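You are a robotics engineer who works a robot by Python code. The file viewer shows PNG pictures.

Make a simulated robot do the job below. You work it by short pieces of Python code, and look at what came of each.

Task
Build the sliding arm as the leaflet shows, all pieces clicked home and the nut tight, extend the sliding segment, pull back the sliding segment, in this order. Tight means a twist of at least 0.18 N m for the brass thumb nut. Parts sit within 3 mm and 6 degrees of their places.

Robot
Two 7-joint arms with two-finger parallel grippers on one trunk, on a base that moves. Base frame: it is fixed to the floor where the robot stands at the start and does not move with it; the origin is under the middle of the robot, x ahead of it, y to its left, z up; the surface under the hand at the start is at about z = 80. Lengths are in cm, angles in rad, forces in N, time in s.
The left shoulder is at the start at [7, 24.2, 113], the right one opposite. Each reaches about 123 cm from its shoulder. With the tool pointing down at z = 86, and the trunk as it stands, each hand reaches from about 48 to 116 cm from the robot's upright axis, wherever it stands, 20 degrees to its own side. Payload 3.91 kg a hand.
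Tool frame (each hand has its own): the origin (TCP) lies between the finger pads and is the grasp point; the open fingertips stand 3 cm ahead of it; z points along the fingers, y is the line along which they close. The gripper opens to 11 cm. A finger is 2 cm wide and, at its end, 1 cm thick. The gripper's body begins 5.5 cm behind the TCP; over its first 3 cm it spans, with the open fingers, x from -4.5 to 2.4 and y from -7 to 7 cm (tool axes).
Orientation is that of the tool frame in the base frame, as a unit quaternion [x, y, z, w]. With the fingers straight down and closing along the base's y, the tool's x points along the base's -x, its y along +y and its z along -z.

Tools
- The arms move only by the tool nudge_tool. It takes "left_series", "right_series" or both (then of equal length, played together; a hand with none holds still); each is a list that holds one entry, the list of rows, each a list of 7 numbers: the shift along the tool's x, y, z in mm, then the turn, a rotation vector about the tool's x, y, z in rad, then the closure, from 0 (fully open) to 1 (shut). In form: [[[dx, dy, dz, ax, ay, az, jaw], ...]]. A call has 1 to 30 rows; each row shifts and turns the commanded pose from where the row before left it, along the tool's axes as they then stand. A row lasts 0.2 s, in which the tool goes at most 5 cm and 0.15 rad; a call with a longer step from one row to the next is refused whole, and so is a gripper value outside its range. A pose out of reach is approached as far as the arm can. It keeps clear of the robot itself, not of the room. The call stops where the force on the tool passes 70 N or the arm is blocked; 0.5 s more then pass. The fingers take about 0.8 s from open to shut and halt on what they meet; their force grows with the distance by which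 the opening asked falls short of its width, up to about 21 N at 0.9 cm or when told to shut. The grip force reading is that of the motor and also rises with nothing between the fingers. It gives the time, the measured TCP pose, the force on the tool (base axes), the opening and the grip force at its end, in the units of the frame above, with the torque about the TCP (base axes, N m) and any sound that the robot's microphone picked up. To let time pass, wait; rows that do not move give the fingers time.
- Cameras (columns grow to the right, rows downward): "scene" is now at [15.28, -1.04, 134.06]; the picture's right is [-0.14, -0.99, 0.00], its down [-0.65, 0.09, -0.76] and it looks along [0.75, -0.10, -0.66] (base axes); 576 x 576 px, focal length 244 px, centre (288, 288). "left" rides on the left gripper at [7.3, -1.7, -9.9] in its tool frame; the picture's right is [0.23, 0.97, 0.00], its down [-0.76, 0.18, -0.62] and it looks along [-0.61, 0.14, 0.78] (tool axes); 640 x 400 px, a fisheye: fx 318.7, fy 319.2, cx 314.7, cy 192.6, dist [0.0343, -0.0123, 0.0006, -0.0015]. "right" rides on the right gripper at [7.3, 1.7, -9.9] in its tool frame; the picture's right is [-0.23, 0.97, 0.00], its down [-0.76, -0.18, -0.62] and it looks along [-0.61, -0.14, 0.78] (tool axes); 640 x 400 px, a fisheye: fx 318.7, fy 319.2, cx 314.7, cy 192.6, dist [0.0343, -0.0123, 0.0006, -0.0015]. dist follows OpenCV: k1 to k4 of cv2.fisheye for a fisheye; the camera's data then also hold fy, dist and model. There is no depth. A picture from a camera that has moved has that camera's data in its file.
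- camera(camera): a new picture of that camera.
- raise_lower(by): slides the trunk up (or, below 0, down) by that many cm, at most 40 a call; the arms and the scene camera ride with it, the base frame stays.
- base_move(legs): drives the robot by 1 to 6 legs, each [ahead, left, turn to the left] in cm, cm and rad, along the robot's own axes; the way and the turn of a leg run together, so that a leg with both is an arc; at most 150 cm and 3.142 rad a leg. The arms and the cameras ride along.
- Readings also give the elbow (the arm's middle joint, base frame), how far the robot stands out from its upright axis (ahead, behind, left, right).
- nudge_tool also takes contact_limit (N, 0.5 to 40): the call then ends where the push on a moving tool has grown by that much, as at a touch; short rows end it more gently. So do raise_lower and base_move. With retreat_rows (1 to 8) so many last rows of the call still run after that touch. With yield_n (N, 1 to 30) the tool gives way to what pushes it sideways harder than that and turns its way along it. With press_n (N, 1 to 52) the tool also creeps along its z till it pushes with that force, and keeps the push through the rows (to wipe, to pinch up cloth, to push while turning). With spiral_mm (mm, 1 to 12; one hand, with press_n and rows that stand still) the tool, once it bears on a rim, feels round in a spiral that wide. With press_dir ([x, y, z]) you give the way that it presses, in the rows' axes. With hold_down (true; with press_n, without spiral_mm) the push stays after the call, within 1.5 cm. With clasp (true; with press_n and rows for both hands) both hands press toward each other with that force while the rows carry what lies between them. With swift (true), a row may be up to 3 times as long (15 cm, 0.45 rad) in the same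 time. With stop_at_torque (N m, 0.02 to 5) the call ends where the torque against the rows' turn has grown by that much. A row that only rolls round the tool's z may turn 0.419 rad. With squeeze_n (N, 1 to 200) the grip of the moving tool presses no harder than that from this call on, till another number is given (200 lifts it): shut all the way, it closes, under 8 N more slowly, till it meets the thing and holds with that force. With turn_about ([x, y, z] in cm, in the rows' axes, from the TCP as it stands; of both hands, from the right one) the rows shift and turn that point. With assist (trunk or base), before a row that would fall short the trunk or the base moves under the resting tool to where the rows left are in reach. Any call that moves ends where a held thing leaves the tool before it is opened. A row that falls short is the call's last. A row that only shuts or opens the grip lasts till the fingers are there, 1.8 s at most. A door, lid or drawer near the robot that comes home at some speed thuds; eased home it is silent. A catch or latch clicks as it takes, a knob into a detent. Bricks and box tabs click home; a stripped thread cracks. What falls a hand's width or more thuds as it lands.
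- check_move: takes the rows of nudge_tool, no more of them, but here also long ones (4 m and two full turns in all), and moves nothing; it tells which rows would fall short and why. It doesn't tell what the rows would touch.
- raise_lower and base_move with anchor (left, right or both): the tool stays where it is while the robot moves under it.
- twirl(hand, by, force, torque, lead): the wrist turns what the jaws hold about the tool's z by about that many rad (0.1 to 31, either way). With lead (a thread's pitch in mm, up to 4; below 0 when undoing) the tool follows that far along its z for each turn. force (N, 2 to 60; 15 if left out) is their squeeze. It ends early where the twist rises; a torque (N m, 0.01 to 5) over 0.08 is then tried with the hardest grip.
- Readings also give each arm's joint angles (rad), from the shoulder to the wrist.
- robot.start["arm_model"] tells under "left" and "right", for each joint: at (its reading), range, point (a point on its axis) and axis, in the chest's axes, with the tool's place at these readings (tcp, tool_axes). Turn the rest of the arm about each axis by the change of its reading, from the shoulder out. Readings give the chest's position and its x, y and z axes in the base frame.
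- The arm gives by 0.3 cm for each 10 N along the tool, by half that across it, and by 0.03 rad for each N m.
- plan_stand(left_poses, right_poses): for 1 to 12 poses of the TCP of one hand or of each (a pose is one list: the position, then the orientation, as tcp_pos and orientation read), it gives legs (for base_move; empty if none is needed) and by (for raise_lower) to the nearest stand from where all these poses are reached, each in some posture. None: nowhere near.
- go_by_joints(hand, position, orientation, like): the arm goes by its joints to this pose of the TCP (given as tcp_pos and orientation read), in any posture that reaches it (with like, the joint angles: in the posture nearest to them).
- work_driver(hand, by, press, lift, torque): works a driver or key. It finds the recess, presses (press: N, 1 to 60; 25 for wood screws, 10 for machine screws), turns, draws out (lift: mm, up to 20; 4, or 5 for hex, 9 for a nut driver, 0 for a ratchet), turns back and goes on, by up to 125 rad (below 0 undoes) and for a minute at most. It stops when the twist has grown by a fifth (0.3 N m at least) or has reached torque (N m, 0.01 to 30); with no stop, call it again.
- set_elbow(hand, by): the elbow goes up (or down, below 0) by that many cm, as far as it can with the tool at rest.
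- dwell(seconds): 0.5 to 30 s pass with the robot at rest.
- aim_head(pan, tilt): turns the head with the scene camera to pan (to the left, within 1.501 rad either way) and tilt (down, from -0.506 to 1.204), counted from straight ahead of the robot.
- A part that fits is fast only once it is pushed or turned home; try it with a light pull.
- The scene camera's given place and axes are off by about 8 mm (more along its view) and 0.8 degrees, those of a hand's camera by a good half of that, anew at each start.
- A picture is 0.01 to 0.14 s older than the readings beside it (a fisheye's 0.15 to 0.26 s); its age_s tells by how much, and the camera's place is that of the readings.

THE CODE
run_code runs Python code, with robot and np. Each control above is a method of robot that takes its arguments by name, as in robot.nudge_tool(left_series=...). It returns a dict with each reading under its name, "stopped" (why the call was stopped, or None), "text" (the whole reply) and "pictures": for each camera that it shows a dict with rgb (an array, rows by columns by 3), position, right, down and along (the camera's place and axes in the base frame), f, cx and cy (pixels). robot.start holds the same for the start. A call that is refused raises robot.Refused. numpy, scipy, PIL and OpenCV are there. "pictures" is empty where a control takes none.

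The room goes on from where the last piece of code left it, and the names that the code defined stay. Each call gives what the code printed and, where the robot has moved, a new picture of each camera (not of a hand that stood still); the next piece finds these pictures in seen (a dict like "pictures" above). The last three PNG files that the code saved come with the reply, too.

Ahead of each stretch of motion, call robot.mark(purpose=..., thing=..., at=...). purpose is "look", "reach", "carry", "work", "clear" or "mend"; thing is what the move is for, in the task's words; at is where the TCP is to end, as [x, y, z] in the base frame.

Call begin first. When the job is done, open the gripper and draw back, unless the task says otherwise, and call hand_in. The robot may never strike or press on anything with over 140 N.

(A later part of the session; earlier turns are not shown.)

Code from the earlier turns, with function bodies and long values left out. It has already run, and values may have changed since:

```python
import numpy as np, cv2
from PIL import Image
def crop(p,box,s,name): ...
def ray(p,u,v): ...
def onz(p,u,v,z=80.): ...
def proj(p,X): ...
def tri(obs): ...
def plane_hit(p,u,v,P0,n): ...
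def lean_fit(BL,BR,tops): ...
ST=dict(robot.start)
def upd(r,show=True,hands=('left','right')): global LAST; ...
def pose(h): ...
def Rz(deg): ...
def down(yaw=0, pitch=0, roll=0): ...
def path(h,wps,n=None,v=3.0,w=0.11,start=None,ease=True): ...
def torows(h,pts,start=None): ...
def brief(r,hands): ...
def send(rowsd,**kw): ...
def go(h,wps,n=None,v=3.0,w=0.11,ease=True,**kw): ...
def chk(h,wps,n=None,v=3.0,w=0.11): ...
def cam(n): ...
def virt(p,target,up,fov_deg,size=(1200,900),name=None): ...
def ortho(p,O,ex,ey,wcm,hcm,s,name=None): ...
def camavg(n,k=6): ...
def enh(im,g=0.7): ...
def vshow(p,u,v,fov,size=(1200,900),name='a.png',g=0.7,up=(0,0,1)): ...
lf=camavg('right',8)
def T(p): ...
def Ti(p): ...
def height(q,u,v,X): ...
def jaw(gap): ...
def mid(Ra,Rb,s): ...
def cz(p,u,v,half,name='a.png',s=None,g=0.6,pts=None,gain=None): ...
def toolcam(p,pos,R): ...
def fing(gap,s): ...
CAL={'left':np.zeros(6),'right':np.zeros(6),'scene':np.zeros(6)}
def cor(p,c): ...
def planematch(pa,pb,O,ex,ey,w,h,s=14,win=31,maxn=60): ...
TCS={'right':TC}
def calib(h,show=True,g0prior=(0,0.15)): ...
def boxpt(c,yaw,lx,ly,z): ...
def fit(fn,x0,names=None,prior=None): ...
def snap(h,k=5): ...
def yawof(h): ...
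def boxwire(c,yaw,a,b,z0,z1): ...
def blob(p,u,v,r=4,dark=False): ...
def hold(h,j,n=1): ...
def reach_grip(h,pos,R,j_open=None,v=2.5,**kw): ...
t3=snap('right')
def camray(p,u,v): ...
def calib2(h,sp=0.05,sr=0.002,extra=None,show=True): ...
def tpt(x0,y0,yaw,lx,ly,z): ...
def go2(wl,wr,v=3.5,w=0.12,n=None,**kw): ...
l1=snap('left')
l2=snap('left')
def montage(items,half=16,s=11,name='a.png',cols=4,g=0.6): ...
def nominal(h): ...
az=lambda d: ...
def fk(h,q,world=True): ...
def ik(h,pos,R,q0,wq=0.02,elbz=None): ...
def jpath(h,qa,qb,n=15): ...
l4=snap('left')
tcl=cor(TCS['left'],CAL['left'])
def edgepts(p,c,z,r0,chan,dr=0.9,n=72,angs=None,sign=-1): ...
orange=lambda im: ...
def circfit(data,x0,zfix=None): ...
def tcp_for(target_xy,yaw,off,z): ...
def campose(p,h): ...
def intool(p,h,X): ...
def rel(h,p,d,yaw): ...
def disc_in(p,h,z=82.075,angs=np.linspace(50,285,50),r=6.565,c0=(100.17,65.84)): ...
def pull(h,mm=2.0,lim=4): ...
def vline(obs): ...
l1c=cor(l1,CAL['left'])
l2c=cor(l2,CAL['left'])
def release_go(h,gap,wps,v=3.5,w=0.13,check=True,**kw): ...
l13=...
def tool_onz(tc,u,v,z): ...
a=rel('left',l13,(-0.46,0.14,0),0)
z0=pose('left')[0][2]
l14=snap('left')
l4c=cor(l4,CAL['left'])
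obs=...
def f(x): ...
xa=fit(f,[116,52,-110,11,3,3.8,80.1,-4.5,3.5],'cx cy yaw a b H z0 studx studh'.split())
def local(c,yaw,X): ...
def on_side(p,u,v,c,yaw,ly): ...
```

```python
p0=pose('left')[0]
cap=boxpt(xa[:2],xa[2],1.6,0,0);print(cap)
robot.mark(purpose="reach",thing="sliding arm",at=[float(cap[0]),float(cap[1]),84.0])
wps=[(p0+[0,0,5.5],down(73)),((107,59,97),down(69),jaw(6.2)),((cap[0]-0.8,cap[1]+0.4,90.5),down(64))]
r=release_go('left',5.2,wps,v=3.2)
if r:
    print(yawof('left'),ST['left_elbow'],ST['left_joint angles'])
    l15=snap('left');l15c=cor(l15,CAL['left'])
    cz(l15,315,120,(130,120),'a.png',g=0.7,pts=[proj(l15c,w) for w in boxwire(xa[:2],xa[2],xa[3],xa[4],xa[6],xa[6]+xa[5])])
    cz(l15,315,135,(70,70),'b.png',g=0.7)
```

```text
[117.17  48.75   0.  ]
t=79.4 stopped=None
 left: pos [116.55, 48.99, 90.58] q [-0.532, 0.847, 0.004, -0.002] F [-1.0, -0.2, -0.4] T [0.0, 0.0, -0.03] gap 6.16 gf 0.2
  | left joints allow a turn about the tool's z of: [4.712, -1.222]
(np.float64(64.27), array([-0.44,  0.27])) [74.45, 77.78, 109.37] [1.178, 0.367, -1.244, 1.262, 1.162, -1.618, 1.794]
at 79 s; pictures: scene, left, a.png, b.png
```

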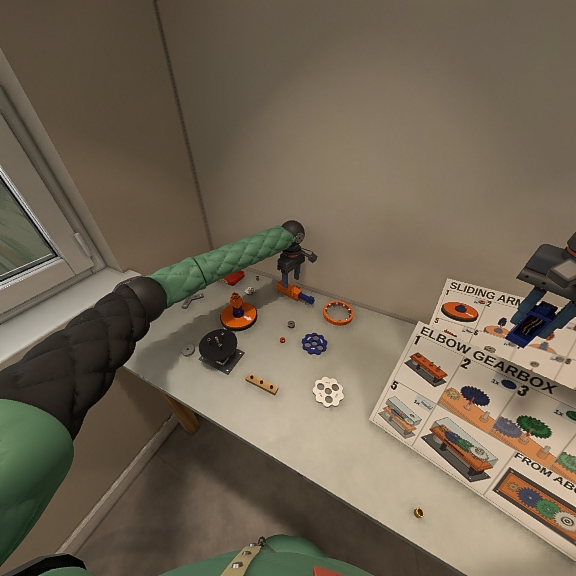

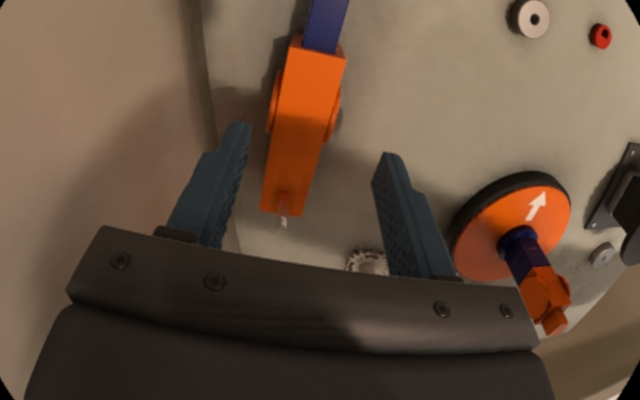

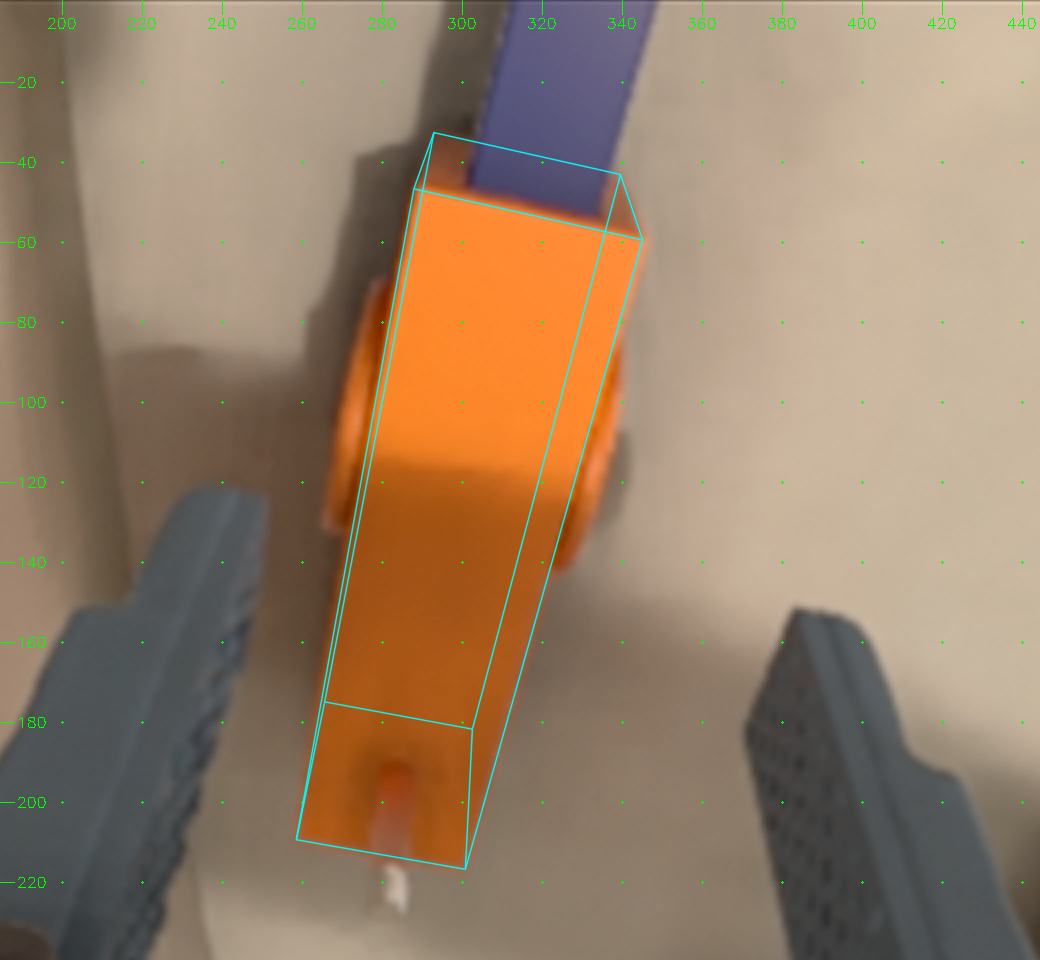

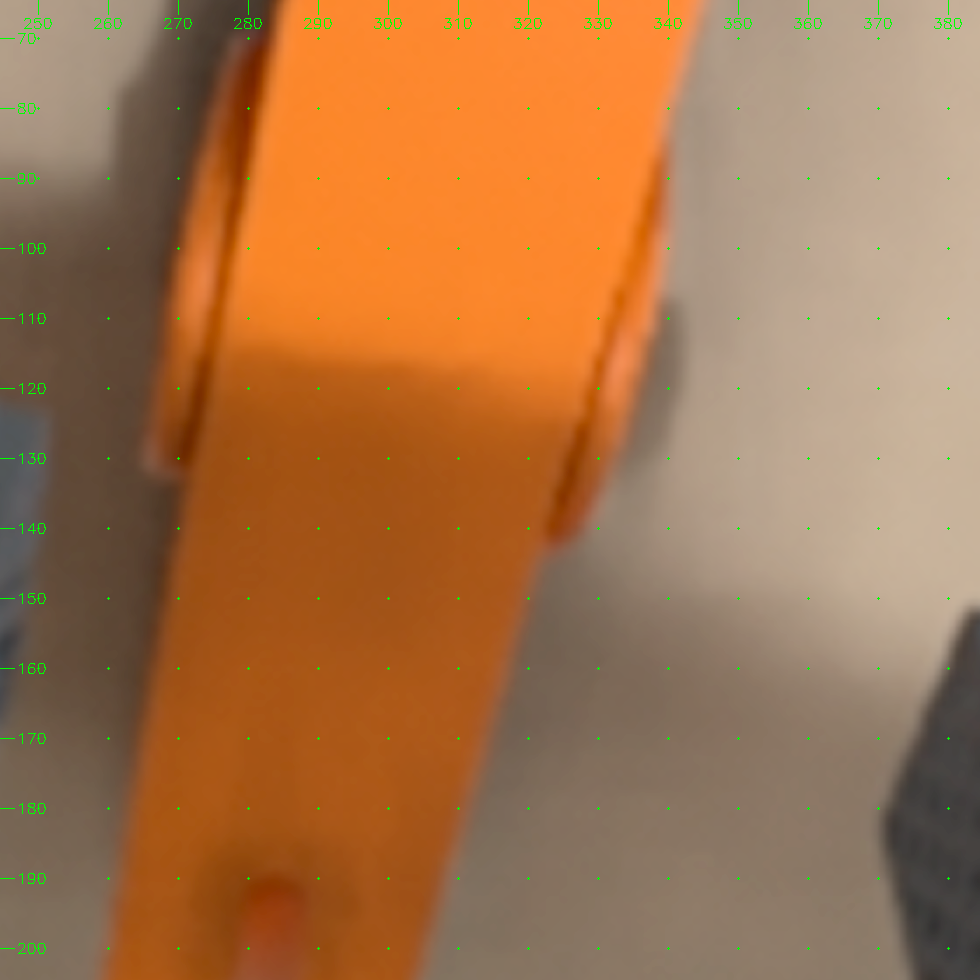

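```python
def capc(p,uv1,uv2,c,yaw,ly,zc):
    o=local(c,yaw,p['position']);P1=on_side(p,*uv1,c,yaw,ly);P2=on_side(p,*uv2,c,yaw,ly)
    d1=(P1-o)[[0,2]];d2=(P2-o)[[0,2]];d1/=np.linalg.norm(d1);d2/=np.linalg.norm(d2);m=(d1+d2)/np.linalg.norm(d1+d2)
    t=(zc-o[2])/m[1];return o[0]+m[0]*t,t*np.sin(np.arccos(m@d1))
def tang(p,uv,c,yaw):
    d=Rz(-yaw).apply(ray(p,*uv))[[0,2]];return d/np.linalg.norm(d)
o=local(xa[:2],xa[2],l15c['position'])
for uv1,uv2 in [((280,68.5),(268,133)),((280,68.5),(324,143))]:
    d1,d2=tang(l15c,uv1,xa[:2],xa[2]),tang(l15c,uv2,xa[:2],xa[2]);m=(d1+d2)/np.linalg.norm(d1+d2)
    for zc in(82.1,82.3):
        t=(zc-o[2])/m[1];print(zc,o[0]+m[0]*t,t*np.sin(np.arccos(m@d1)))
for uv,z in [((288,46),84.15),((346,59),84.15),((258.5,209),84.15),((301,216.5),84.15),((293,32.5),80.1),((339.5,43),80.1),((283.5,192.5),84.15)]: print(local(xa[:2],xa[2],onz(l15c,*uv,z)))
lfc=cor(lf,CAL['right']);BR_=onz(lfc,139,26,80.3);BL_=onz(lfc,478,10,80.3);e2=(BR_-BL_)/np.linalg.norm(BR_-BL_);n2=np.array([-e2[1],e2[0],0]);up2=np.cos(np.radians(27.5))*np.array([0,0,1])+np.sin(np.radians(27.5))*n2
im=ortho(lfc,BL_+12*e2+10.5*up2,e2,-up2,31,10.5,50);im=np.ascontiguousarray(enh(im))
for x_ in range(0,1550,50): cv2.line(im,(x_,0),(x_,10),(0,160,0),1);cv2.putText(im,str(x_),(x_-12,22),0,0.35,(0,120,0),1)
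Image.fromarray(im).save('a.png')
```

```text
82.1 1.5665795183328788 2.024023562350159
82.3 1.6519729980600717 2.0019870849528005
82.1 1.6002609838525848 1.9918666942785765
82.3 1.6852877579408503 1.9701803235250395
[ 5.6   1.49 84.15]
[ 5.6  -1.54 84.15]
[-5.59  1.49 84.15]
[-5.59 -1.51 84.15]
[ 5.58  1.48 80.1 ]
[ 5.57 -1.49 80.1 ]
[-3.75  0.04 84.15]
at 79 s; pictures: a.png
```

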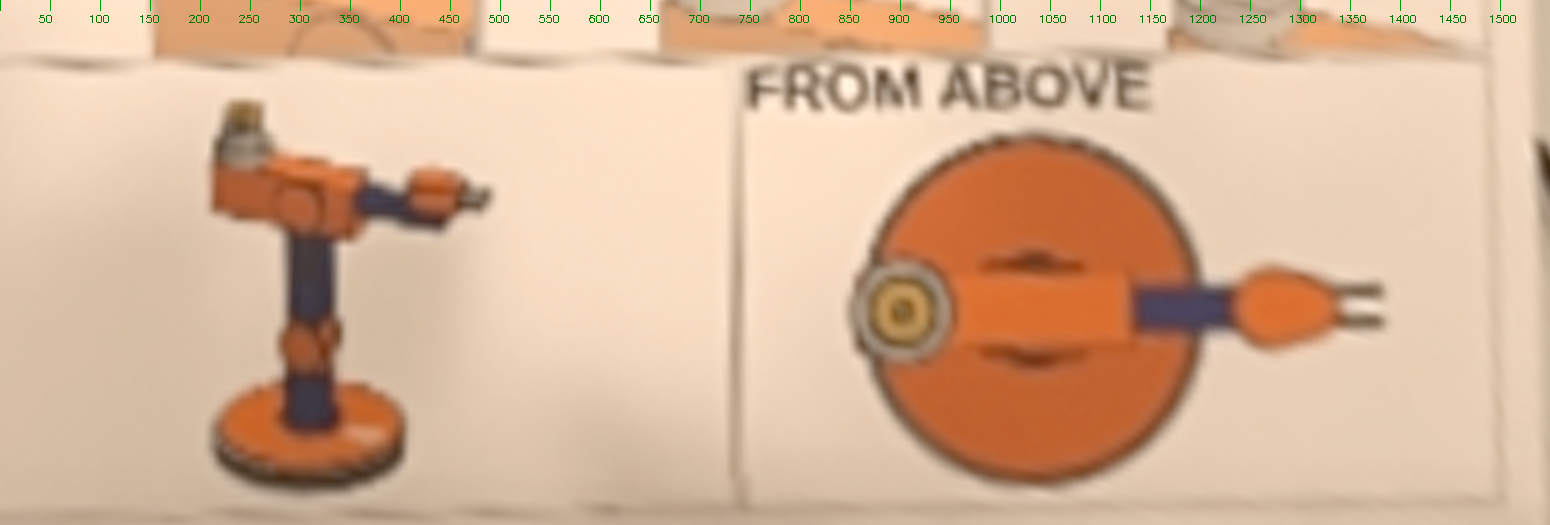

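```python
cap=boxpt(xa[:2],xa[2],1.6,0,82.1)
dt=intool(l15,'left',cap);print(dt)
a=rel('left',l15,(dt[0],dt[1],0),0);a[2]=84.0
r=go('left',[((a[0],a[1],88.6),down(64),jaw(5.4))],n=3,contact_limit=8)
if not r['stopped']:
    r=reach_grip('left',a,down(64),v=2.0)
    print(yawof('left'),ST['left_elbow'])
    l16=snap('left');cz(l16,315,135,(130,130),'a.png',g=0.7)
```

```text
[ 0.05 -0.83  8.36]
t=81.4 stopped=None
 left: pos [117.19, 48.64, 88.62] q [-0.527, 0.85, -0.005, 0.003] F [0.5, 0.7, 0.6] T [0.01, 0.0, 0.02] gap 5.36 gf 0.2
  | left joints allow a turn about the tool's z of: [4.712, -1.92]
t=84.4 stopped=None
 left: pos [117.37, 48.64, 84.17] q [-0.532, 0.847, 0.003, 0.003] F [-0.4, -0.2, 0.8] T [-0.03, 0.04, -0.04] gap 3.77 gf 21.0
  | left joints allow a turn about the tool's z of: [4.712, -1.92]
(np.float64(64.27), array([0.11, 0.47])) [74.66, 75.54, 107.47]
at 84 s; pictures: scene, left, a.png
```

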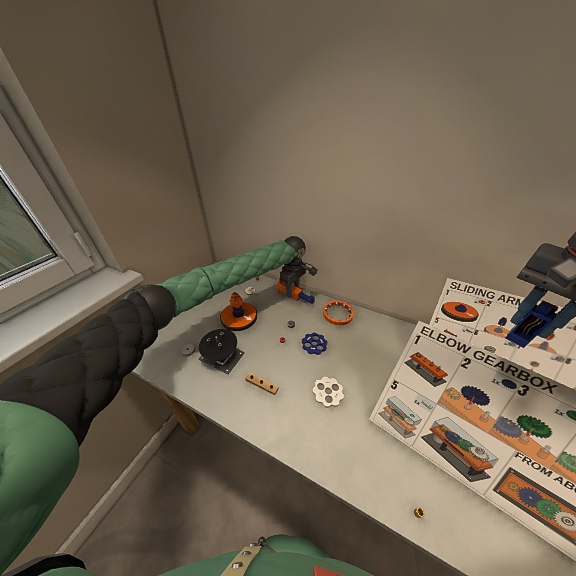

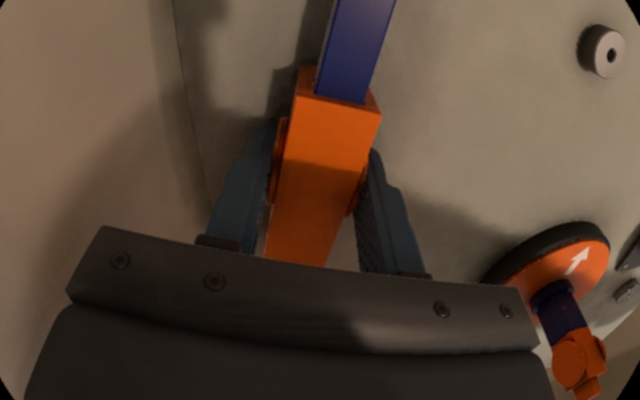

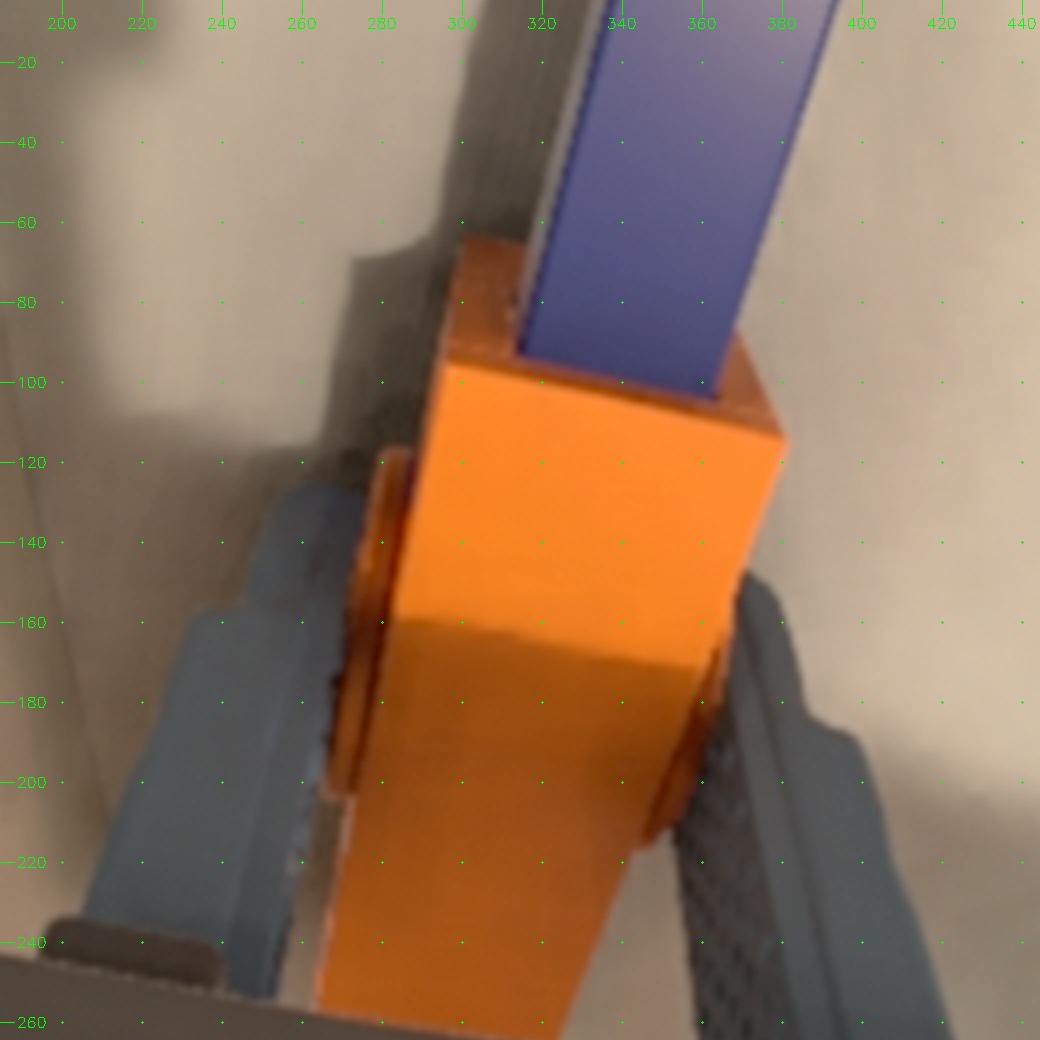

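```python
zt=campose(l16,'left')[0][2]-84.15;print(zt)
A,B,C=tool_onz(tcl,295.3,95,zt),tool_onz(tcl,382,114.5,zt),tool_onz(tcl,301,63.5,zt+4.08);print(A,B,C,np.linalg.norm(A-B),az(B-A),intool(l16,'left',cap))
robot.mark(purpose="carry",thing="long blue segment",at=[100.1,65.7,96.7])
r=robot.set_elbow(hand='right',by=22);upd(r,False);brief(r,['right']);print(ST['right_elbow'],ST['right_joint angles'])
pl=pose('left')[0]
wl=[(pl+[-1.2,0.4,6],down(64)),((108,57,103),down(68)),((96,75,108),down(73)),((88,86,108),down(73))]
wr=[((84,14,120),down(-33)),((93,40,114),down(-22)),((99.3,61,105.5),down(-17)),((100.05,65.7,103.3),down(-17))]
n=max(len(path('left',wl,None,3.4,0.12)),len(path('right',wr,None,3.4,0.12)))
rl,rr_=torows('left',path('left',wl,n)),torows('right',path('right',wr,n))
print(n,robot.check_move(left_series=[rl],right_series=[rr_])['text'])
```

```text
0.026141885179754354
[ 3.91 -1.51  0.03] [3.92 1.53 0.03] [ 3.88 -1.49  4.11] 3.0488861476265106 89.88986568252885 [0.02 0.06 2.08]
t=87.8 stopped=None
 right: pos [77.87, -0.55, 120.89] q [0.312, 0.95, 0.001, 0.003] F [-0.9, -0.3, -0.5] T [-0.01, 0.01, -0.03] gap 2.75 gf 21.4
  | right hand out of reach, approached as far as the arm can: row 1
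[51.78, -43.88, 139.67] [2.779, 1.356, -2.539, 2.447, -1.279, 1.557, -1.382]
24 every row is in reach
at 88 s; pictures: scene
```

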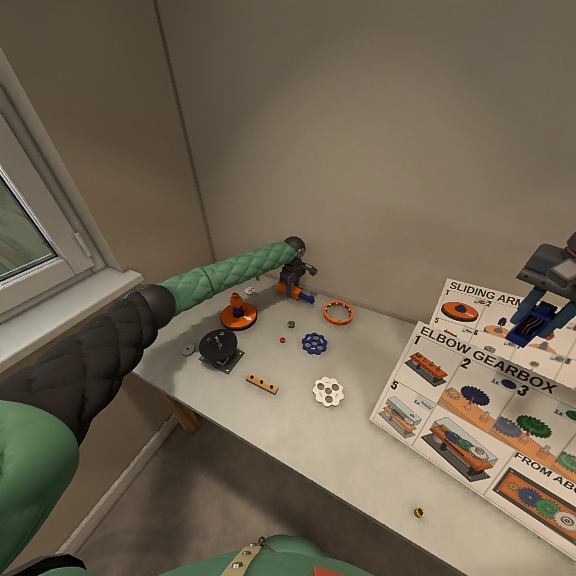

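```python
r=send({'left':rl,'right':rr_})
print(yawof('right'),ST['right_elbow'],ST['right_joint angles'],ST['left_elbow'],T(ST['left_elbow']))
t4=snap('right');t4c=cor(t4,CAL['right']);l17=snap('left')
cz(t4,*proj(t4c,(100.1,65.7,90)),50,'a.png',g=0.6)
```

```text
t=93.8 stopped=None
 left: pos [87.99, 85.97, 107.86] q [-0.594, 0.804, 0.0, -0.001] F [0.1, 0.1, -0.6] T [0.02, 0.02, -0.02] gap 3.77 gf 21.6
 right: pos [99.98, 65.63, 103.24] q [0.146, 0.989, -0.002, 0.0] F [-0.2, 0.5, -1.2] T [0.01, 0.0, 0.04] gap 2.75 gf 21.1
  | left joints allow a turn about the tool's z of: [4.712, -1.222]
  | right joints allow a turn about the tool's z of: [4.712, -1.571]
(np.float64(-16.8), array([-0.03, -0.23])) [88.39, 18.55, 138.95] [1.799, -0.01, -1.984, 1.363, -1.25, 1.22, -1.429] [42.28, 106.35, 120.07] [ 18.65 112.92 120.07]
at 94 s; pictures: scene, right, left, a.png
```

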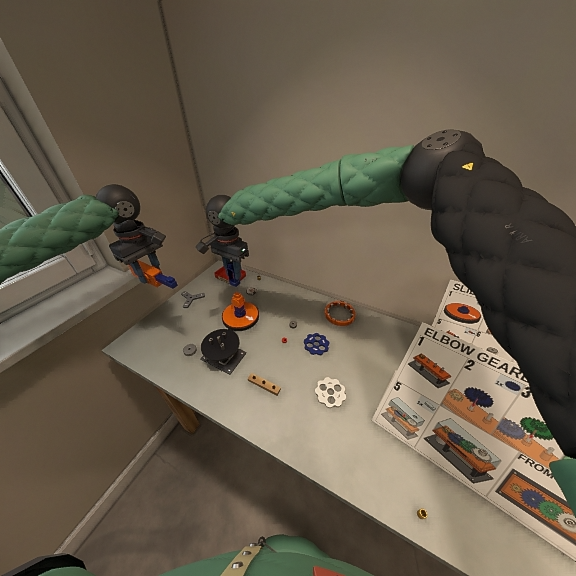

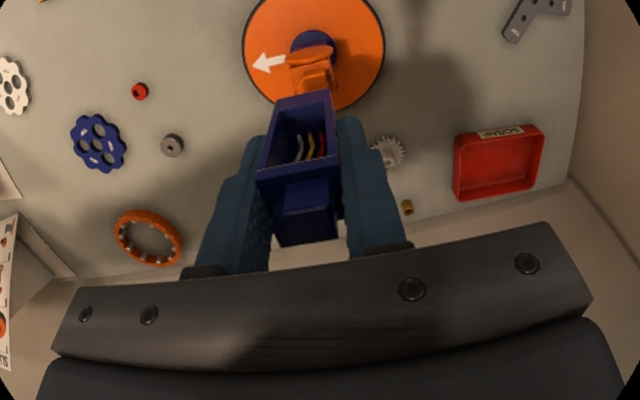

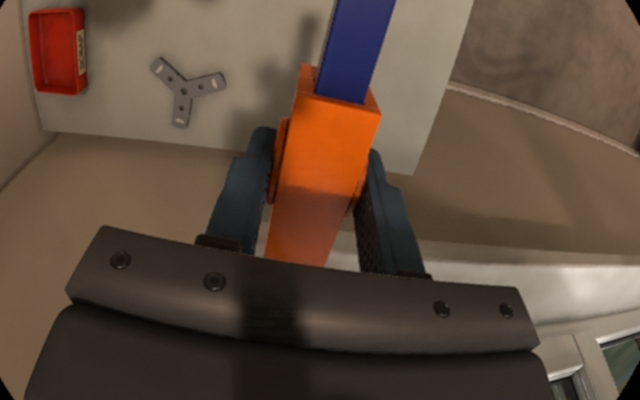

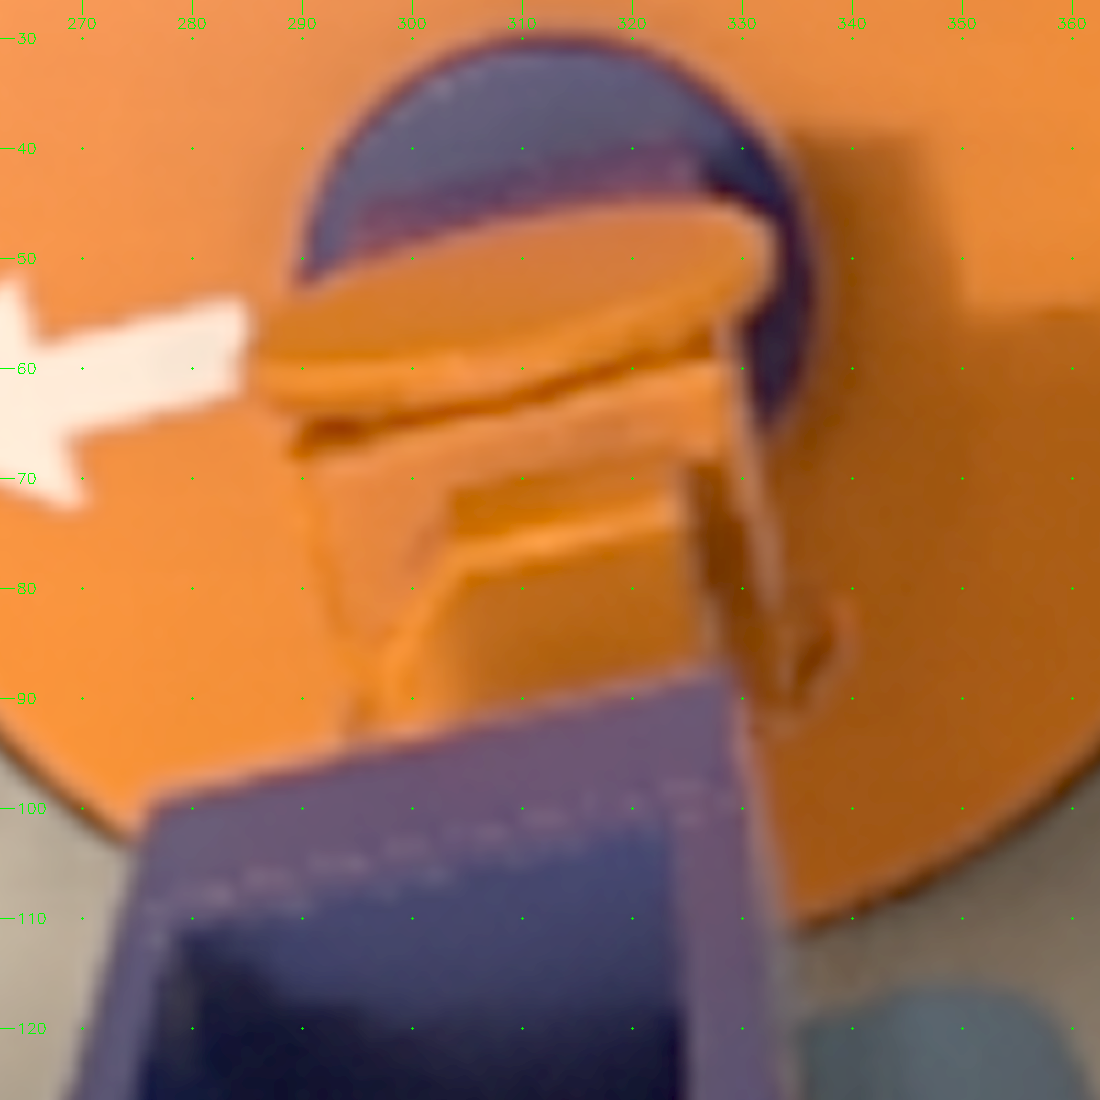

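```python
tcr=cor(TCS['right'],CAL['right'])
zb=campose(t3,'right')[0][2]-80.05;print('zb',zb)
A,B=tool_onz(tcr,276,99.5,zb),tool_onz(tcr,329.3,87.3,zb);print('tube',A,B,np.linalg.norm(A-B),az(B-A))
for uv,z in [((289,68),90.72),((328.5,59.5),90.72),((304,76.5),92.0),((323.5,72.5),92.0),((295.5,45),82.95),((326,38.7),82.95)]: print(intool(t4,'right',onz(t4c,*uv,z)))
d=disc_in(t4,'right',angs=np.r_[np.linspace(10,110,25),np.linspace(215,305,25)],c0=(100.1,65.7))
tip,tail=onz(t4c,251.5,65.5,82.1),onz(t4c,285,58,82.1);print(az(tip-tail),az(campose(t4,'right')[1].apply([-1,0,0])),np.degrees(campose(t4,'right')[1].apply([0,0,1])))
print('wS',onz(t4c,171.5,147,81.27))
```

```text
zb 6.159804415160465
tube [ 1.3  -1.45  6.16] [1.32 1.39 6.16] 2.8347604565372957 89.59375619824789
[ 1.06 -1.25 12.42]
[ 1.04  1.54 12.41]
[ 0.6  -0.26 11.13]
[ 0.59  1.06 11.13]
[ 0.95 -1.23 20.19]
[ 0.9   1.61 20.18]
disc [100.062, 65.67, 6.616] med 0.009 in tool [-0.24  0.14 21.06] campose [ 99.84  65.65 103.13]
-108.82976840689128 -16.83384774815977 [ -0.13  -0.11 -57.3 ]
wS [100.91  45.47  81.27]
at 94 s; pictures: none, as the robot has not moved
```

```python
a=rel('right',t4,(-0.26,0.17,0),0);a[2]=pose('right')[0][2]
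robot.mark(purpose="work",thing="long blue segment",at=[float(a[0]),float(a[1]),96.8])
r=go('right',[(a-[0,0,4.4],down(-17.4))],n=4)
z0=pose('right')[0][2]
r=send({'right':hold('right',1.0,4)},press_n=20,spiral_mm=2.5)
print('sunk',z0-pose('right')[0][2],yawof('right'),ST['right_elbow'])
t5=snap('right');d=disc_in(t5,'right',angs=np.r_[np.linspace(30,130,25),np.linspace(195,290,25)],c0=(100.1,65.7));cz(t5,310,110,70,'a.png',g=0.5)
```

```text
t=95.0 stopped=None
 right: pos [100.23, 65.74, 98.59] q [0.149, 0.989, 0.002, -0.001] F [-0.3, 1.0, 0.7] T [0.02, 0.01, -0.01] gap 2.75 gf 20.8
  | right joints allow a turn about the tool's z of: [4.712, -1.571]
t=98.0 stopped=stopped in row 4 (right hand): it sank and bears again, or is held from two sides; the commanded pose is now the measured one
 right: pos [100.24, 65.78, 97.1] q [0.151, 0.989, -0.001, -0.003] F [-3.9, -2.4, 1.7] T [0.08, 0.0, 0.02] gap 2.75 gf 21.3
  | right joints allow a turn about the tool's z of: [4.712, -1.571]
  | the right tool went since the first touch: [0.03, 0.03, -0.08]
  | heard: snap
  | stopped in row 4 (right hand): it sank and bears again, or is held from two sides; the commanded pose is now the measured one
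sunk 1.490000000000009 (np.float64(-17.36), array([-0.36, -0.06])) [88.36, 19.7, 135.26]
disc [99.982, 65.757, 6.617] med 0.009 in tool [ 0.01 -0.   14.98] campose [100.12  65.79  97.05]
at 98 s; pictures: scene, right, a.png
```

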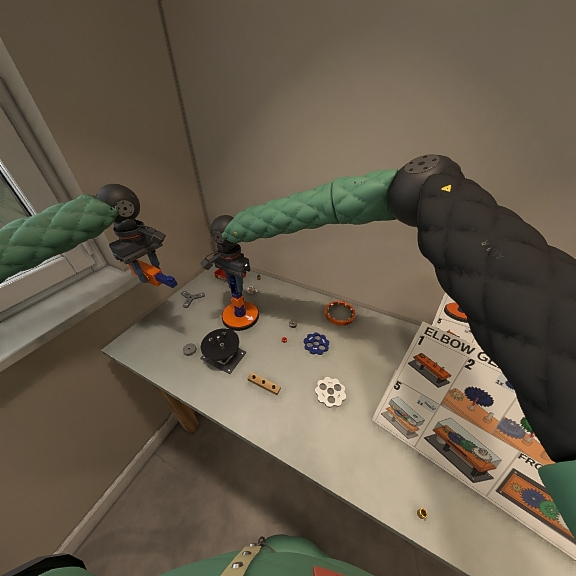

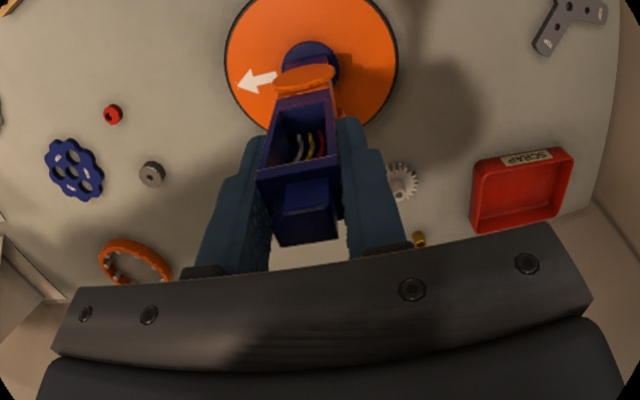

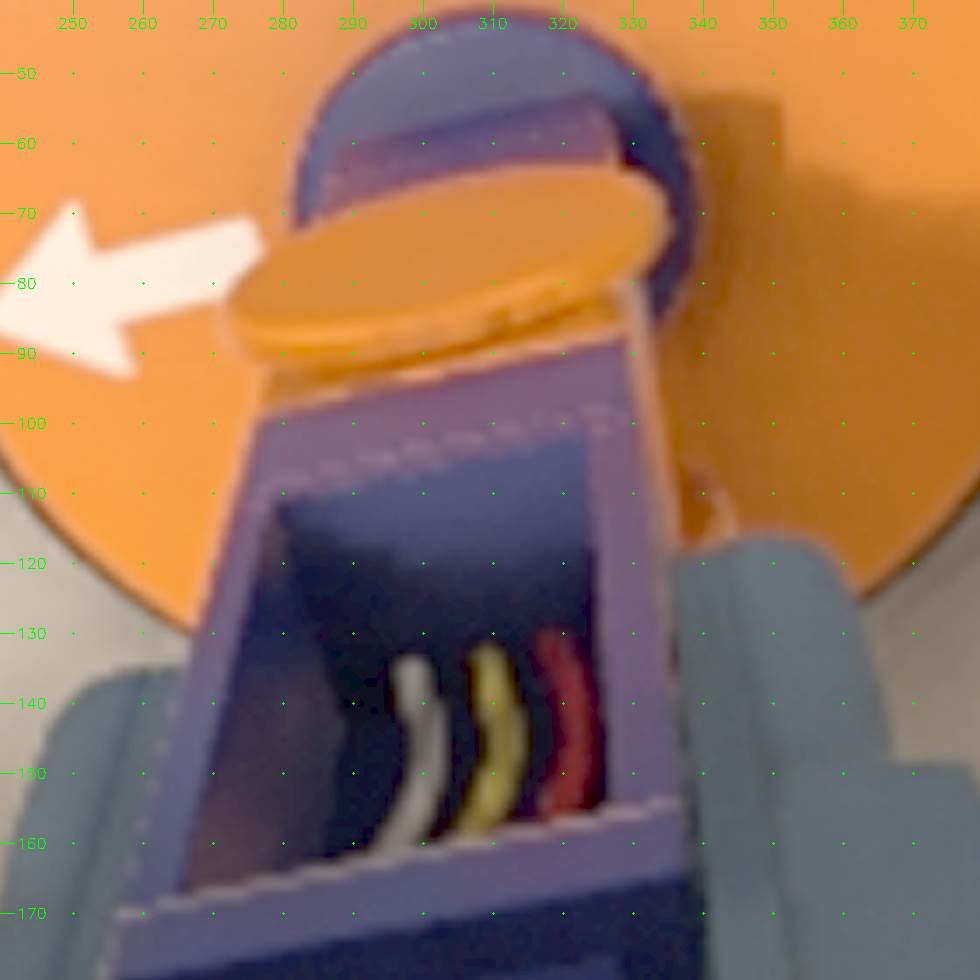

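```python
z0=pose('right')[0][2]
r=pull('right')
if pose('right')[0][2]-z0<0.1 and ST['right_ft_force'][2]<-1.2:
    p0=pose('right')[0]
    robot.mark(purpose="reach",thing="small steel weight",at=[100.95,45.45,83.4])
    wps=[(p0+[0,0,6.5],down(-17)),((100.5,55,102),down(-8)),((100.9,46.5,94),down(3)),((100.95,45.45,87.5),down(5))]
    r=release_go('right',4.6,wps,v=3.2)
    if r:
        print(yawof('right'),ST['right_elbow'],ST['right_joint angles'])
        t6=snap('right');t6c=cor(t6,CAL['right'])
        cz(t6,*proj(t6c,(100.95,45.45,81)),36,'a.png',g=0.7)
```

```text
t=99.2 stopped=stopped in row 3 (right hand): the force on the tool changed by as much as was asked; the commanded pose now lies on the row's line, as far along as the tool got
 right: pos [100.2, 65.78, 97.1] q [0.151, 0.989, -0.001, -0.002] F [0.7, -0.3, -1.6] T [0.02, -0.12, -0.04] gap 2.75 gf 20.8
  | right joints allow a turn about the tool's z of: [4.712, -1.571]
  | stopped in row 3 (right hand): the force on the tool changed by as much as was asked; the commanded pose now lies on the row's line, as far along as the tool got
rose 0.0
t=102.8 stopped=None
 right: pos [100.91, 45.33, 87.58] q [-0.043, 0.999, -0.001, -0.003] F [-0.1, -0.3, 0.1] T [-0.01, 0.03, 0.02] gap 4.55 gf 0.1
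  | right joints allow a turn about the tool's z of: [4.887, -1.047]
(np.float64(4.93), array([-0.34, -0.13])) [90.39, 2.58, 132.08] [1.689, 0.286, -2.129, 1.625, -1.471, 1.042, -1.799]
at 103 s; pictures: scene, right, a.png
```

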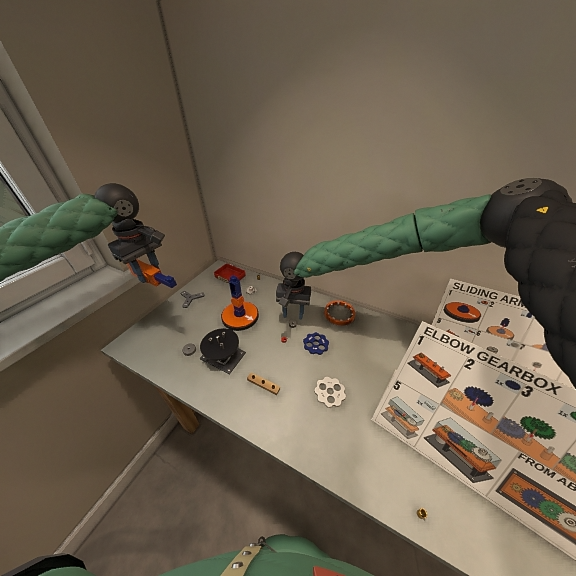

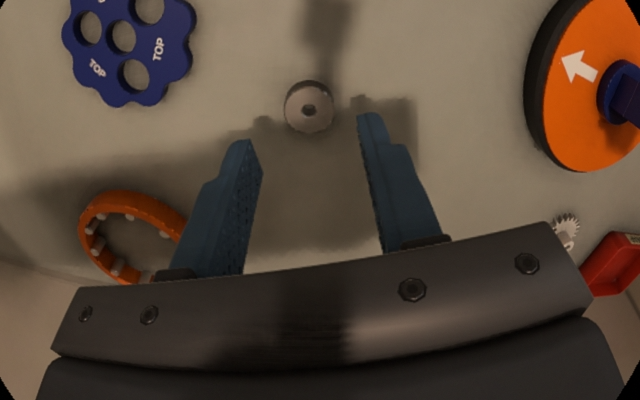

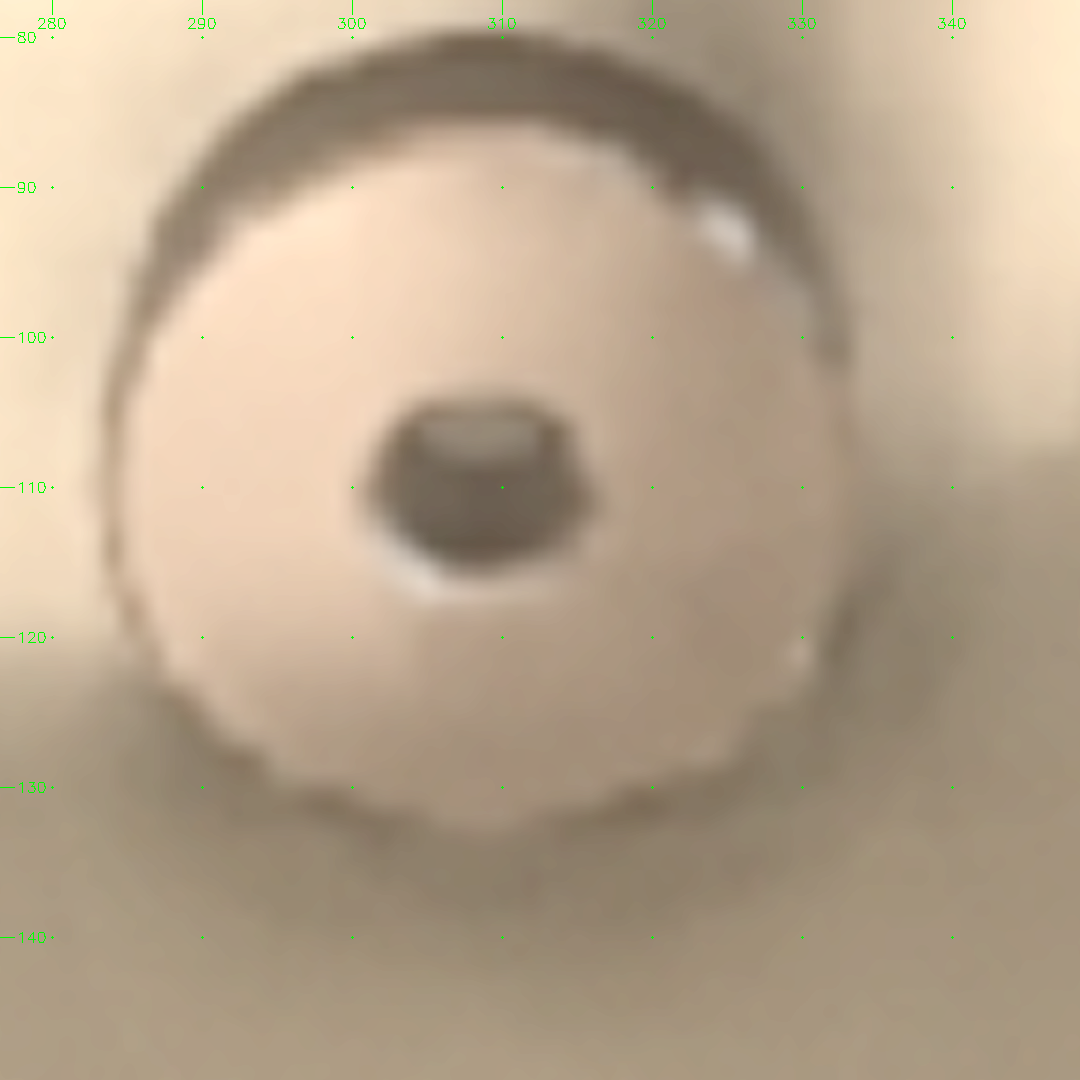

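```python
for zt in(81.05,81.25):
    c_=onz(t6c,308.4,110.3,zt);R_=[np.linalg.norm(onz(t6c,u,v,zt)-c_) for u,v in[(283.5,110),(333.5,110),(308.5,85.5),(309,133)]]
    hr=[np.linalg.norm(onz(t6c,u,v,zt)-c_) for u,v in[(300.8,110),(316.3,110.5)]]
    print(zt,c_,np.round(R_,3),np.round(hr,3),'bottom near r',np.linalg.norm((onz(t6c,309,79.5,80.05)-c_)[:2]),intool(t6,'right',c_))
print(campose(t6,'right')[0],pose('right')[0])
```

```text
81.05 [100.66  45.24  81.05] [1.35 1.36 1.43 1.4 ] [0.41 0.43] bottom near r 1.4243827998085161 [0.13 0.   6.52]
81.25 [100.58  45.26  81.25] [1.33 1.34 1.41 1.38] [0.41 0.42] bottom near r 1.3357579843897784 [0.22 0.03 6.32]
[100.85  45.27  87.57] [100.91  45.33  87.58]
at 103 s; pictures: none, as the robot has not moved
```

```python
a=rel('right',t6,(0.15,0.0,0),0);a[2]=83.3
r=reach_grip('right',a,down(5),v=1.6)
print(yawof('right'),ST['right_elbow'])
t7=snap('right');cz(t7,305,140,45,'a.png',g=0.7);print(campose(t7,'right')[0])
```

```text
t=105.2 stopped=None
 right: pos [100.8, 45.42, 83.35] q [-0.043, 0.999, -0.001, 0.001] F [0.3, 0.0, 1.5] T [-0.04, -0.02, 0.02] gap 2.73 gf 20.5
  | right joints allow a turn about the tool's z of: [4.887, -1.047]
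(np.float64(4.93), array([ 0.12, -0.11])) [90.46, 3.48, 129.58]
[100.65  45.4   83.28]
at 105 s; pictures: scene, right, a.png
```

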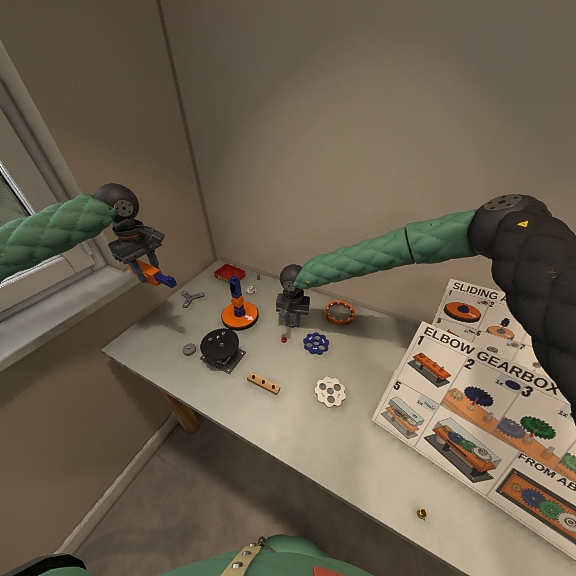

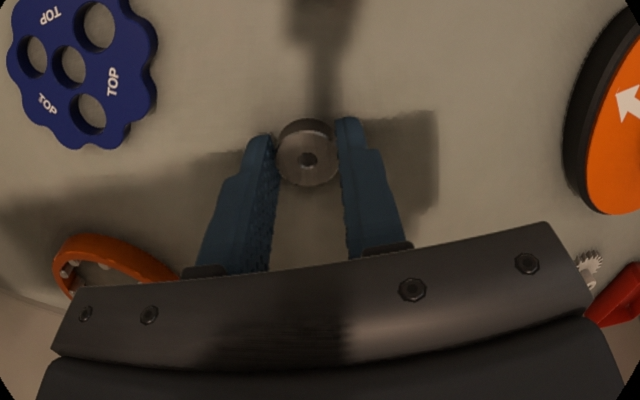

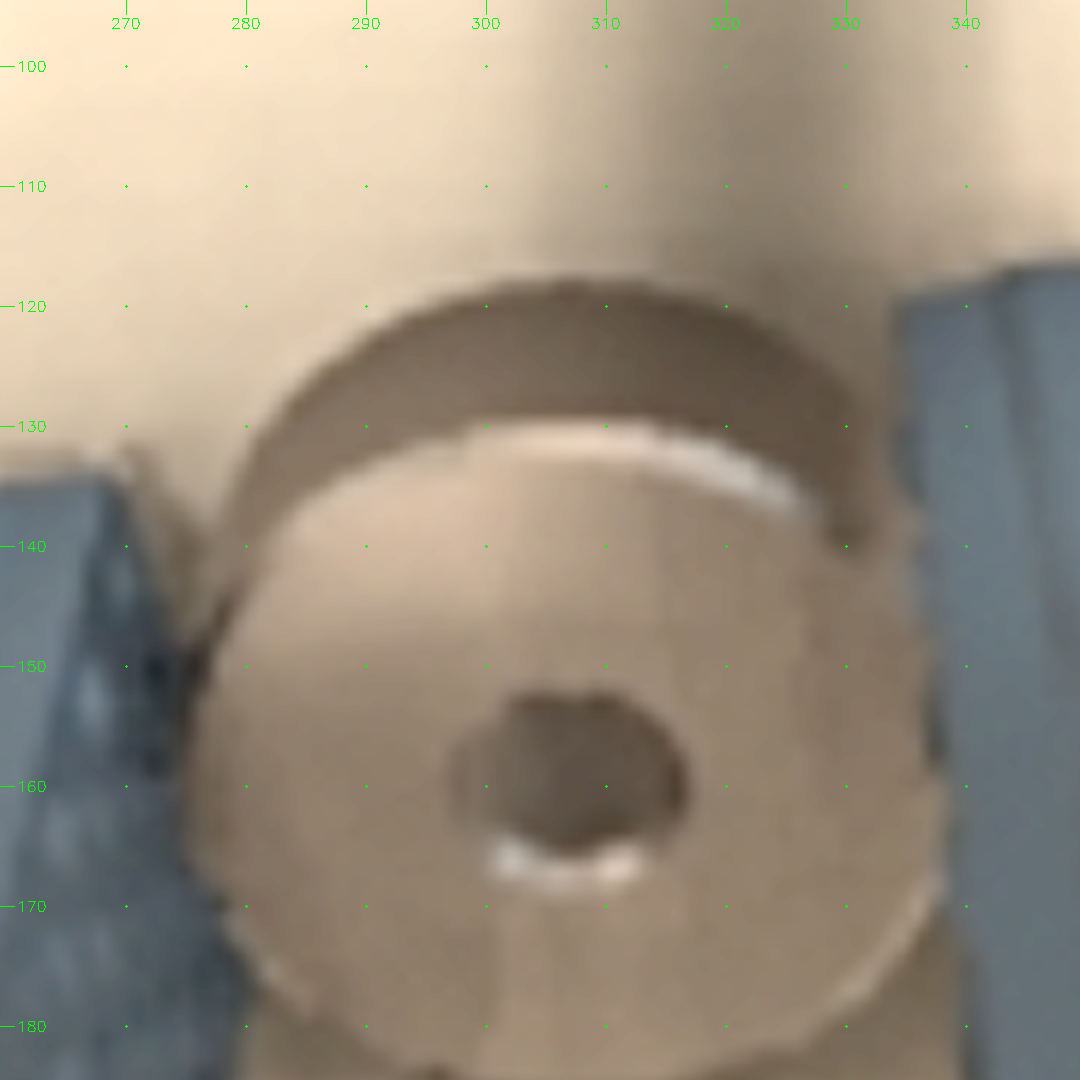

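```python
pr=pose('right')[0];pl=pose('left')[0]
tg=tcp_for((100.08,65.72),72.8,(-0.09,0.01),106.0)
wr=[(pr+[0,-0.5,6],down(5)),((100,37,100),down(8)),((100,35,109),down(10))]
wl=[((92,80,108.5),down(73)),((99,67.8,107.5),down(72.8)),(tg,down(72.8))]
robot.mark(purpose="carry",thing="sliding arm",at=[float(tg[0]),float(tg[1]),102.0])
r=go2(wl,wr,v=2.8)
print(yawof('left'),ST['left_elbow'],ST['right_elbow'])
l18=snap('left');l18c=cor(l18,CAL['left'])
cz(l18,315,90,(110,90),'a.png',g=0.6)
```

```text
t=108.8 stopped=None
 left: pos [99.97, 65.65, 106.06] q [-0.594, 0.804, -0.001, 0.001] F [-0.2, 0.0, -1.7] T [-0.01, 0.0, 0.0] gap 3.77 gf 20.6
 right: pos [100.24, 34.97, 108.7] q [-0.089, 0.996, 0.003, 0.001] F [0.3, 0.0, 0.0] T [0.01, 0.03, 0.0] gap 2.73 gf 21.1
  | left joints allow a turn about the tool's z of: [5.061, -1.047]
  | right joints allow a turn about the tool's z of: [5.236, -1.047]
(np.float64(72.91), array([ 0.16, -0.02])) [60.84, 96.58, 114.36] [85.12, -10.81, 144.15]
at 109 s; pictures: scene, right, left, a.png
```

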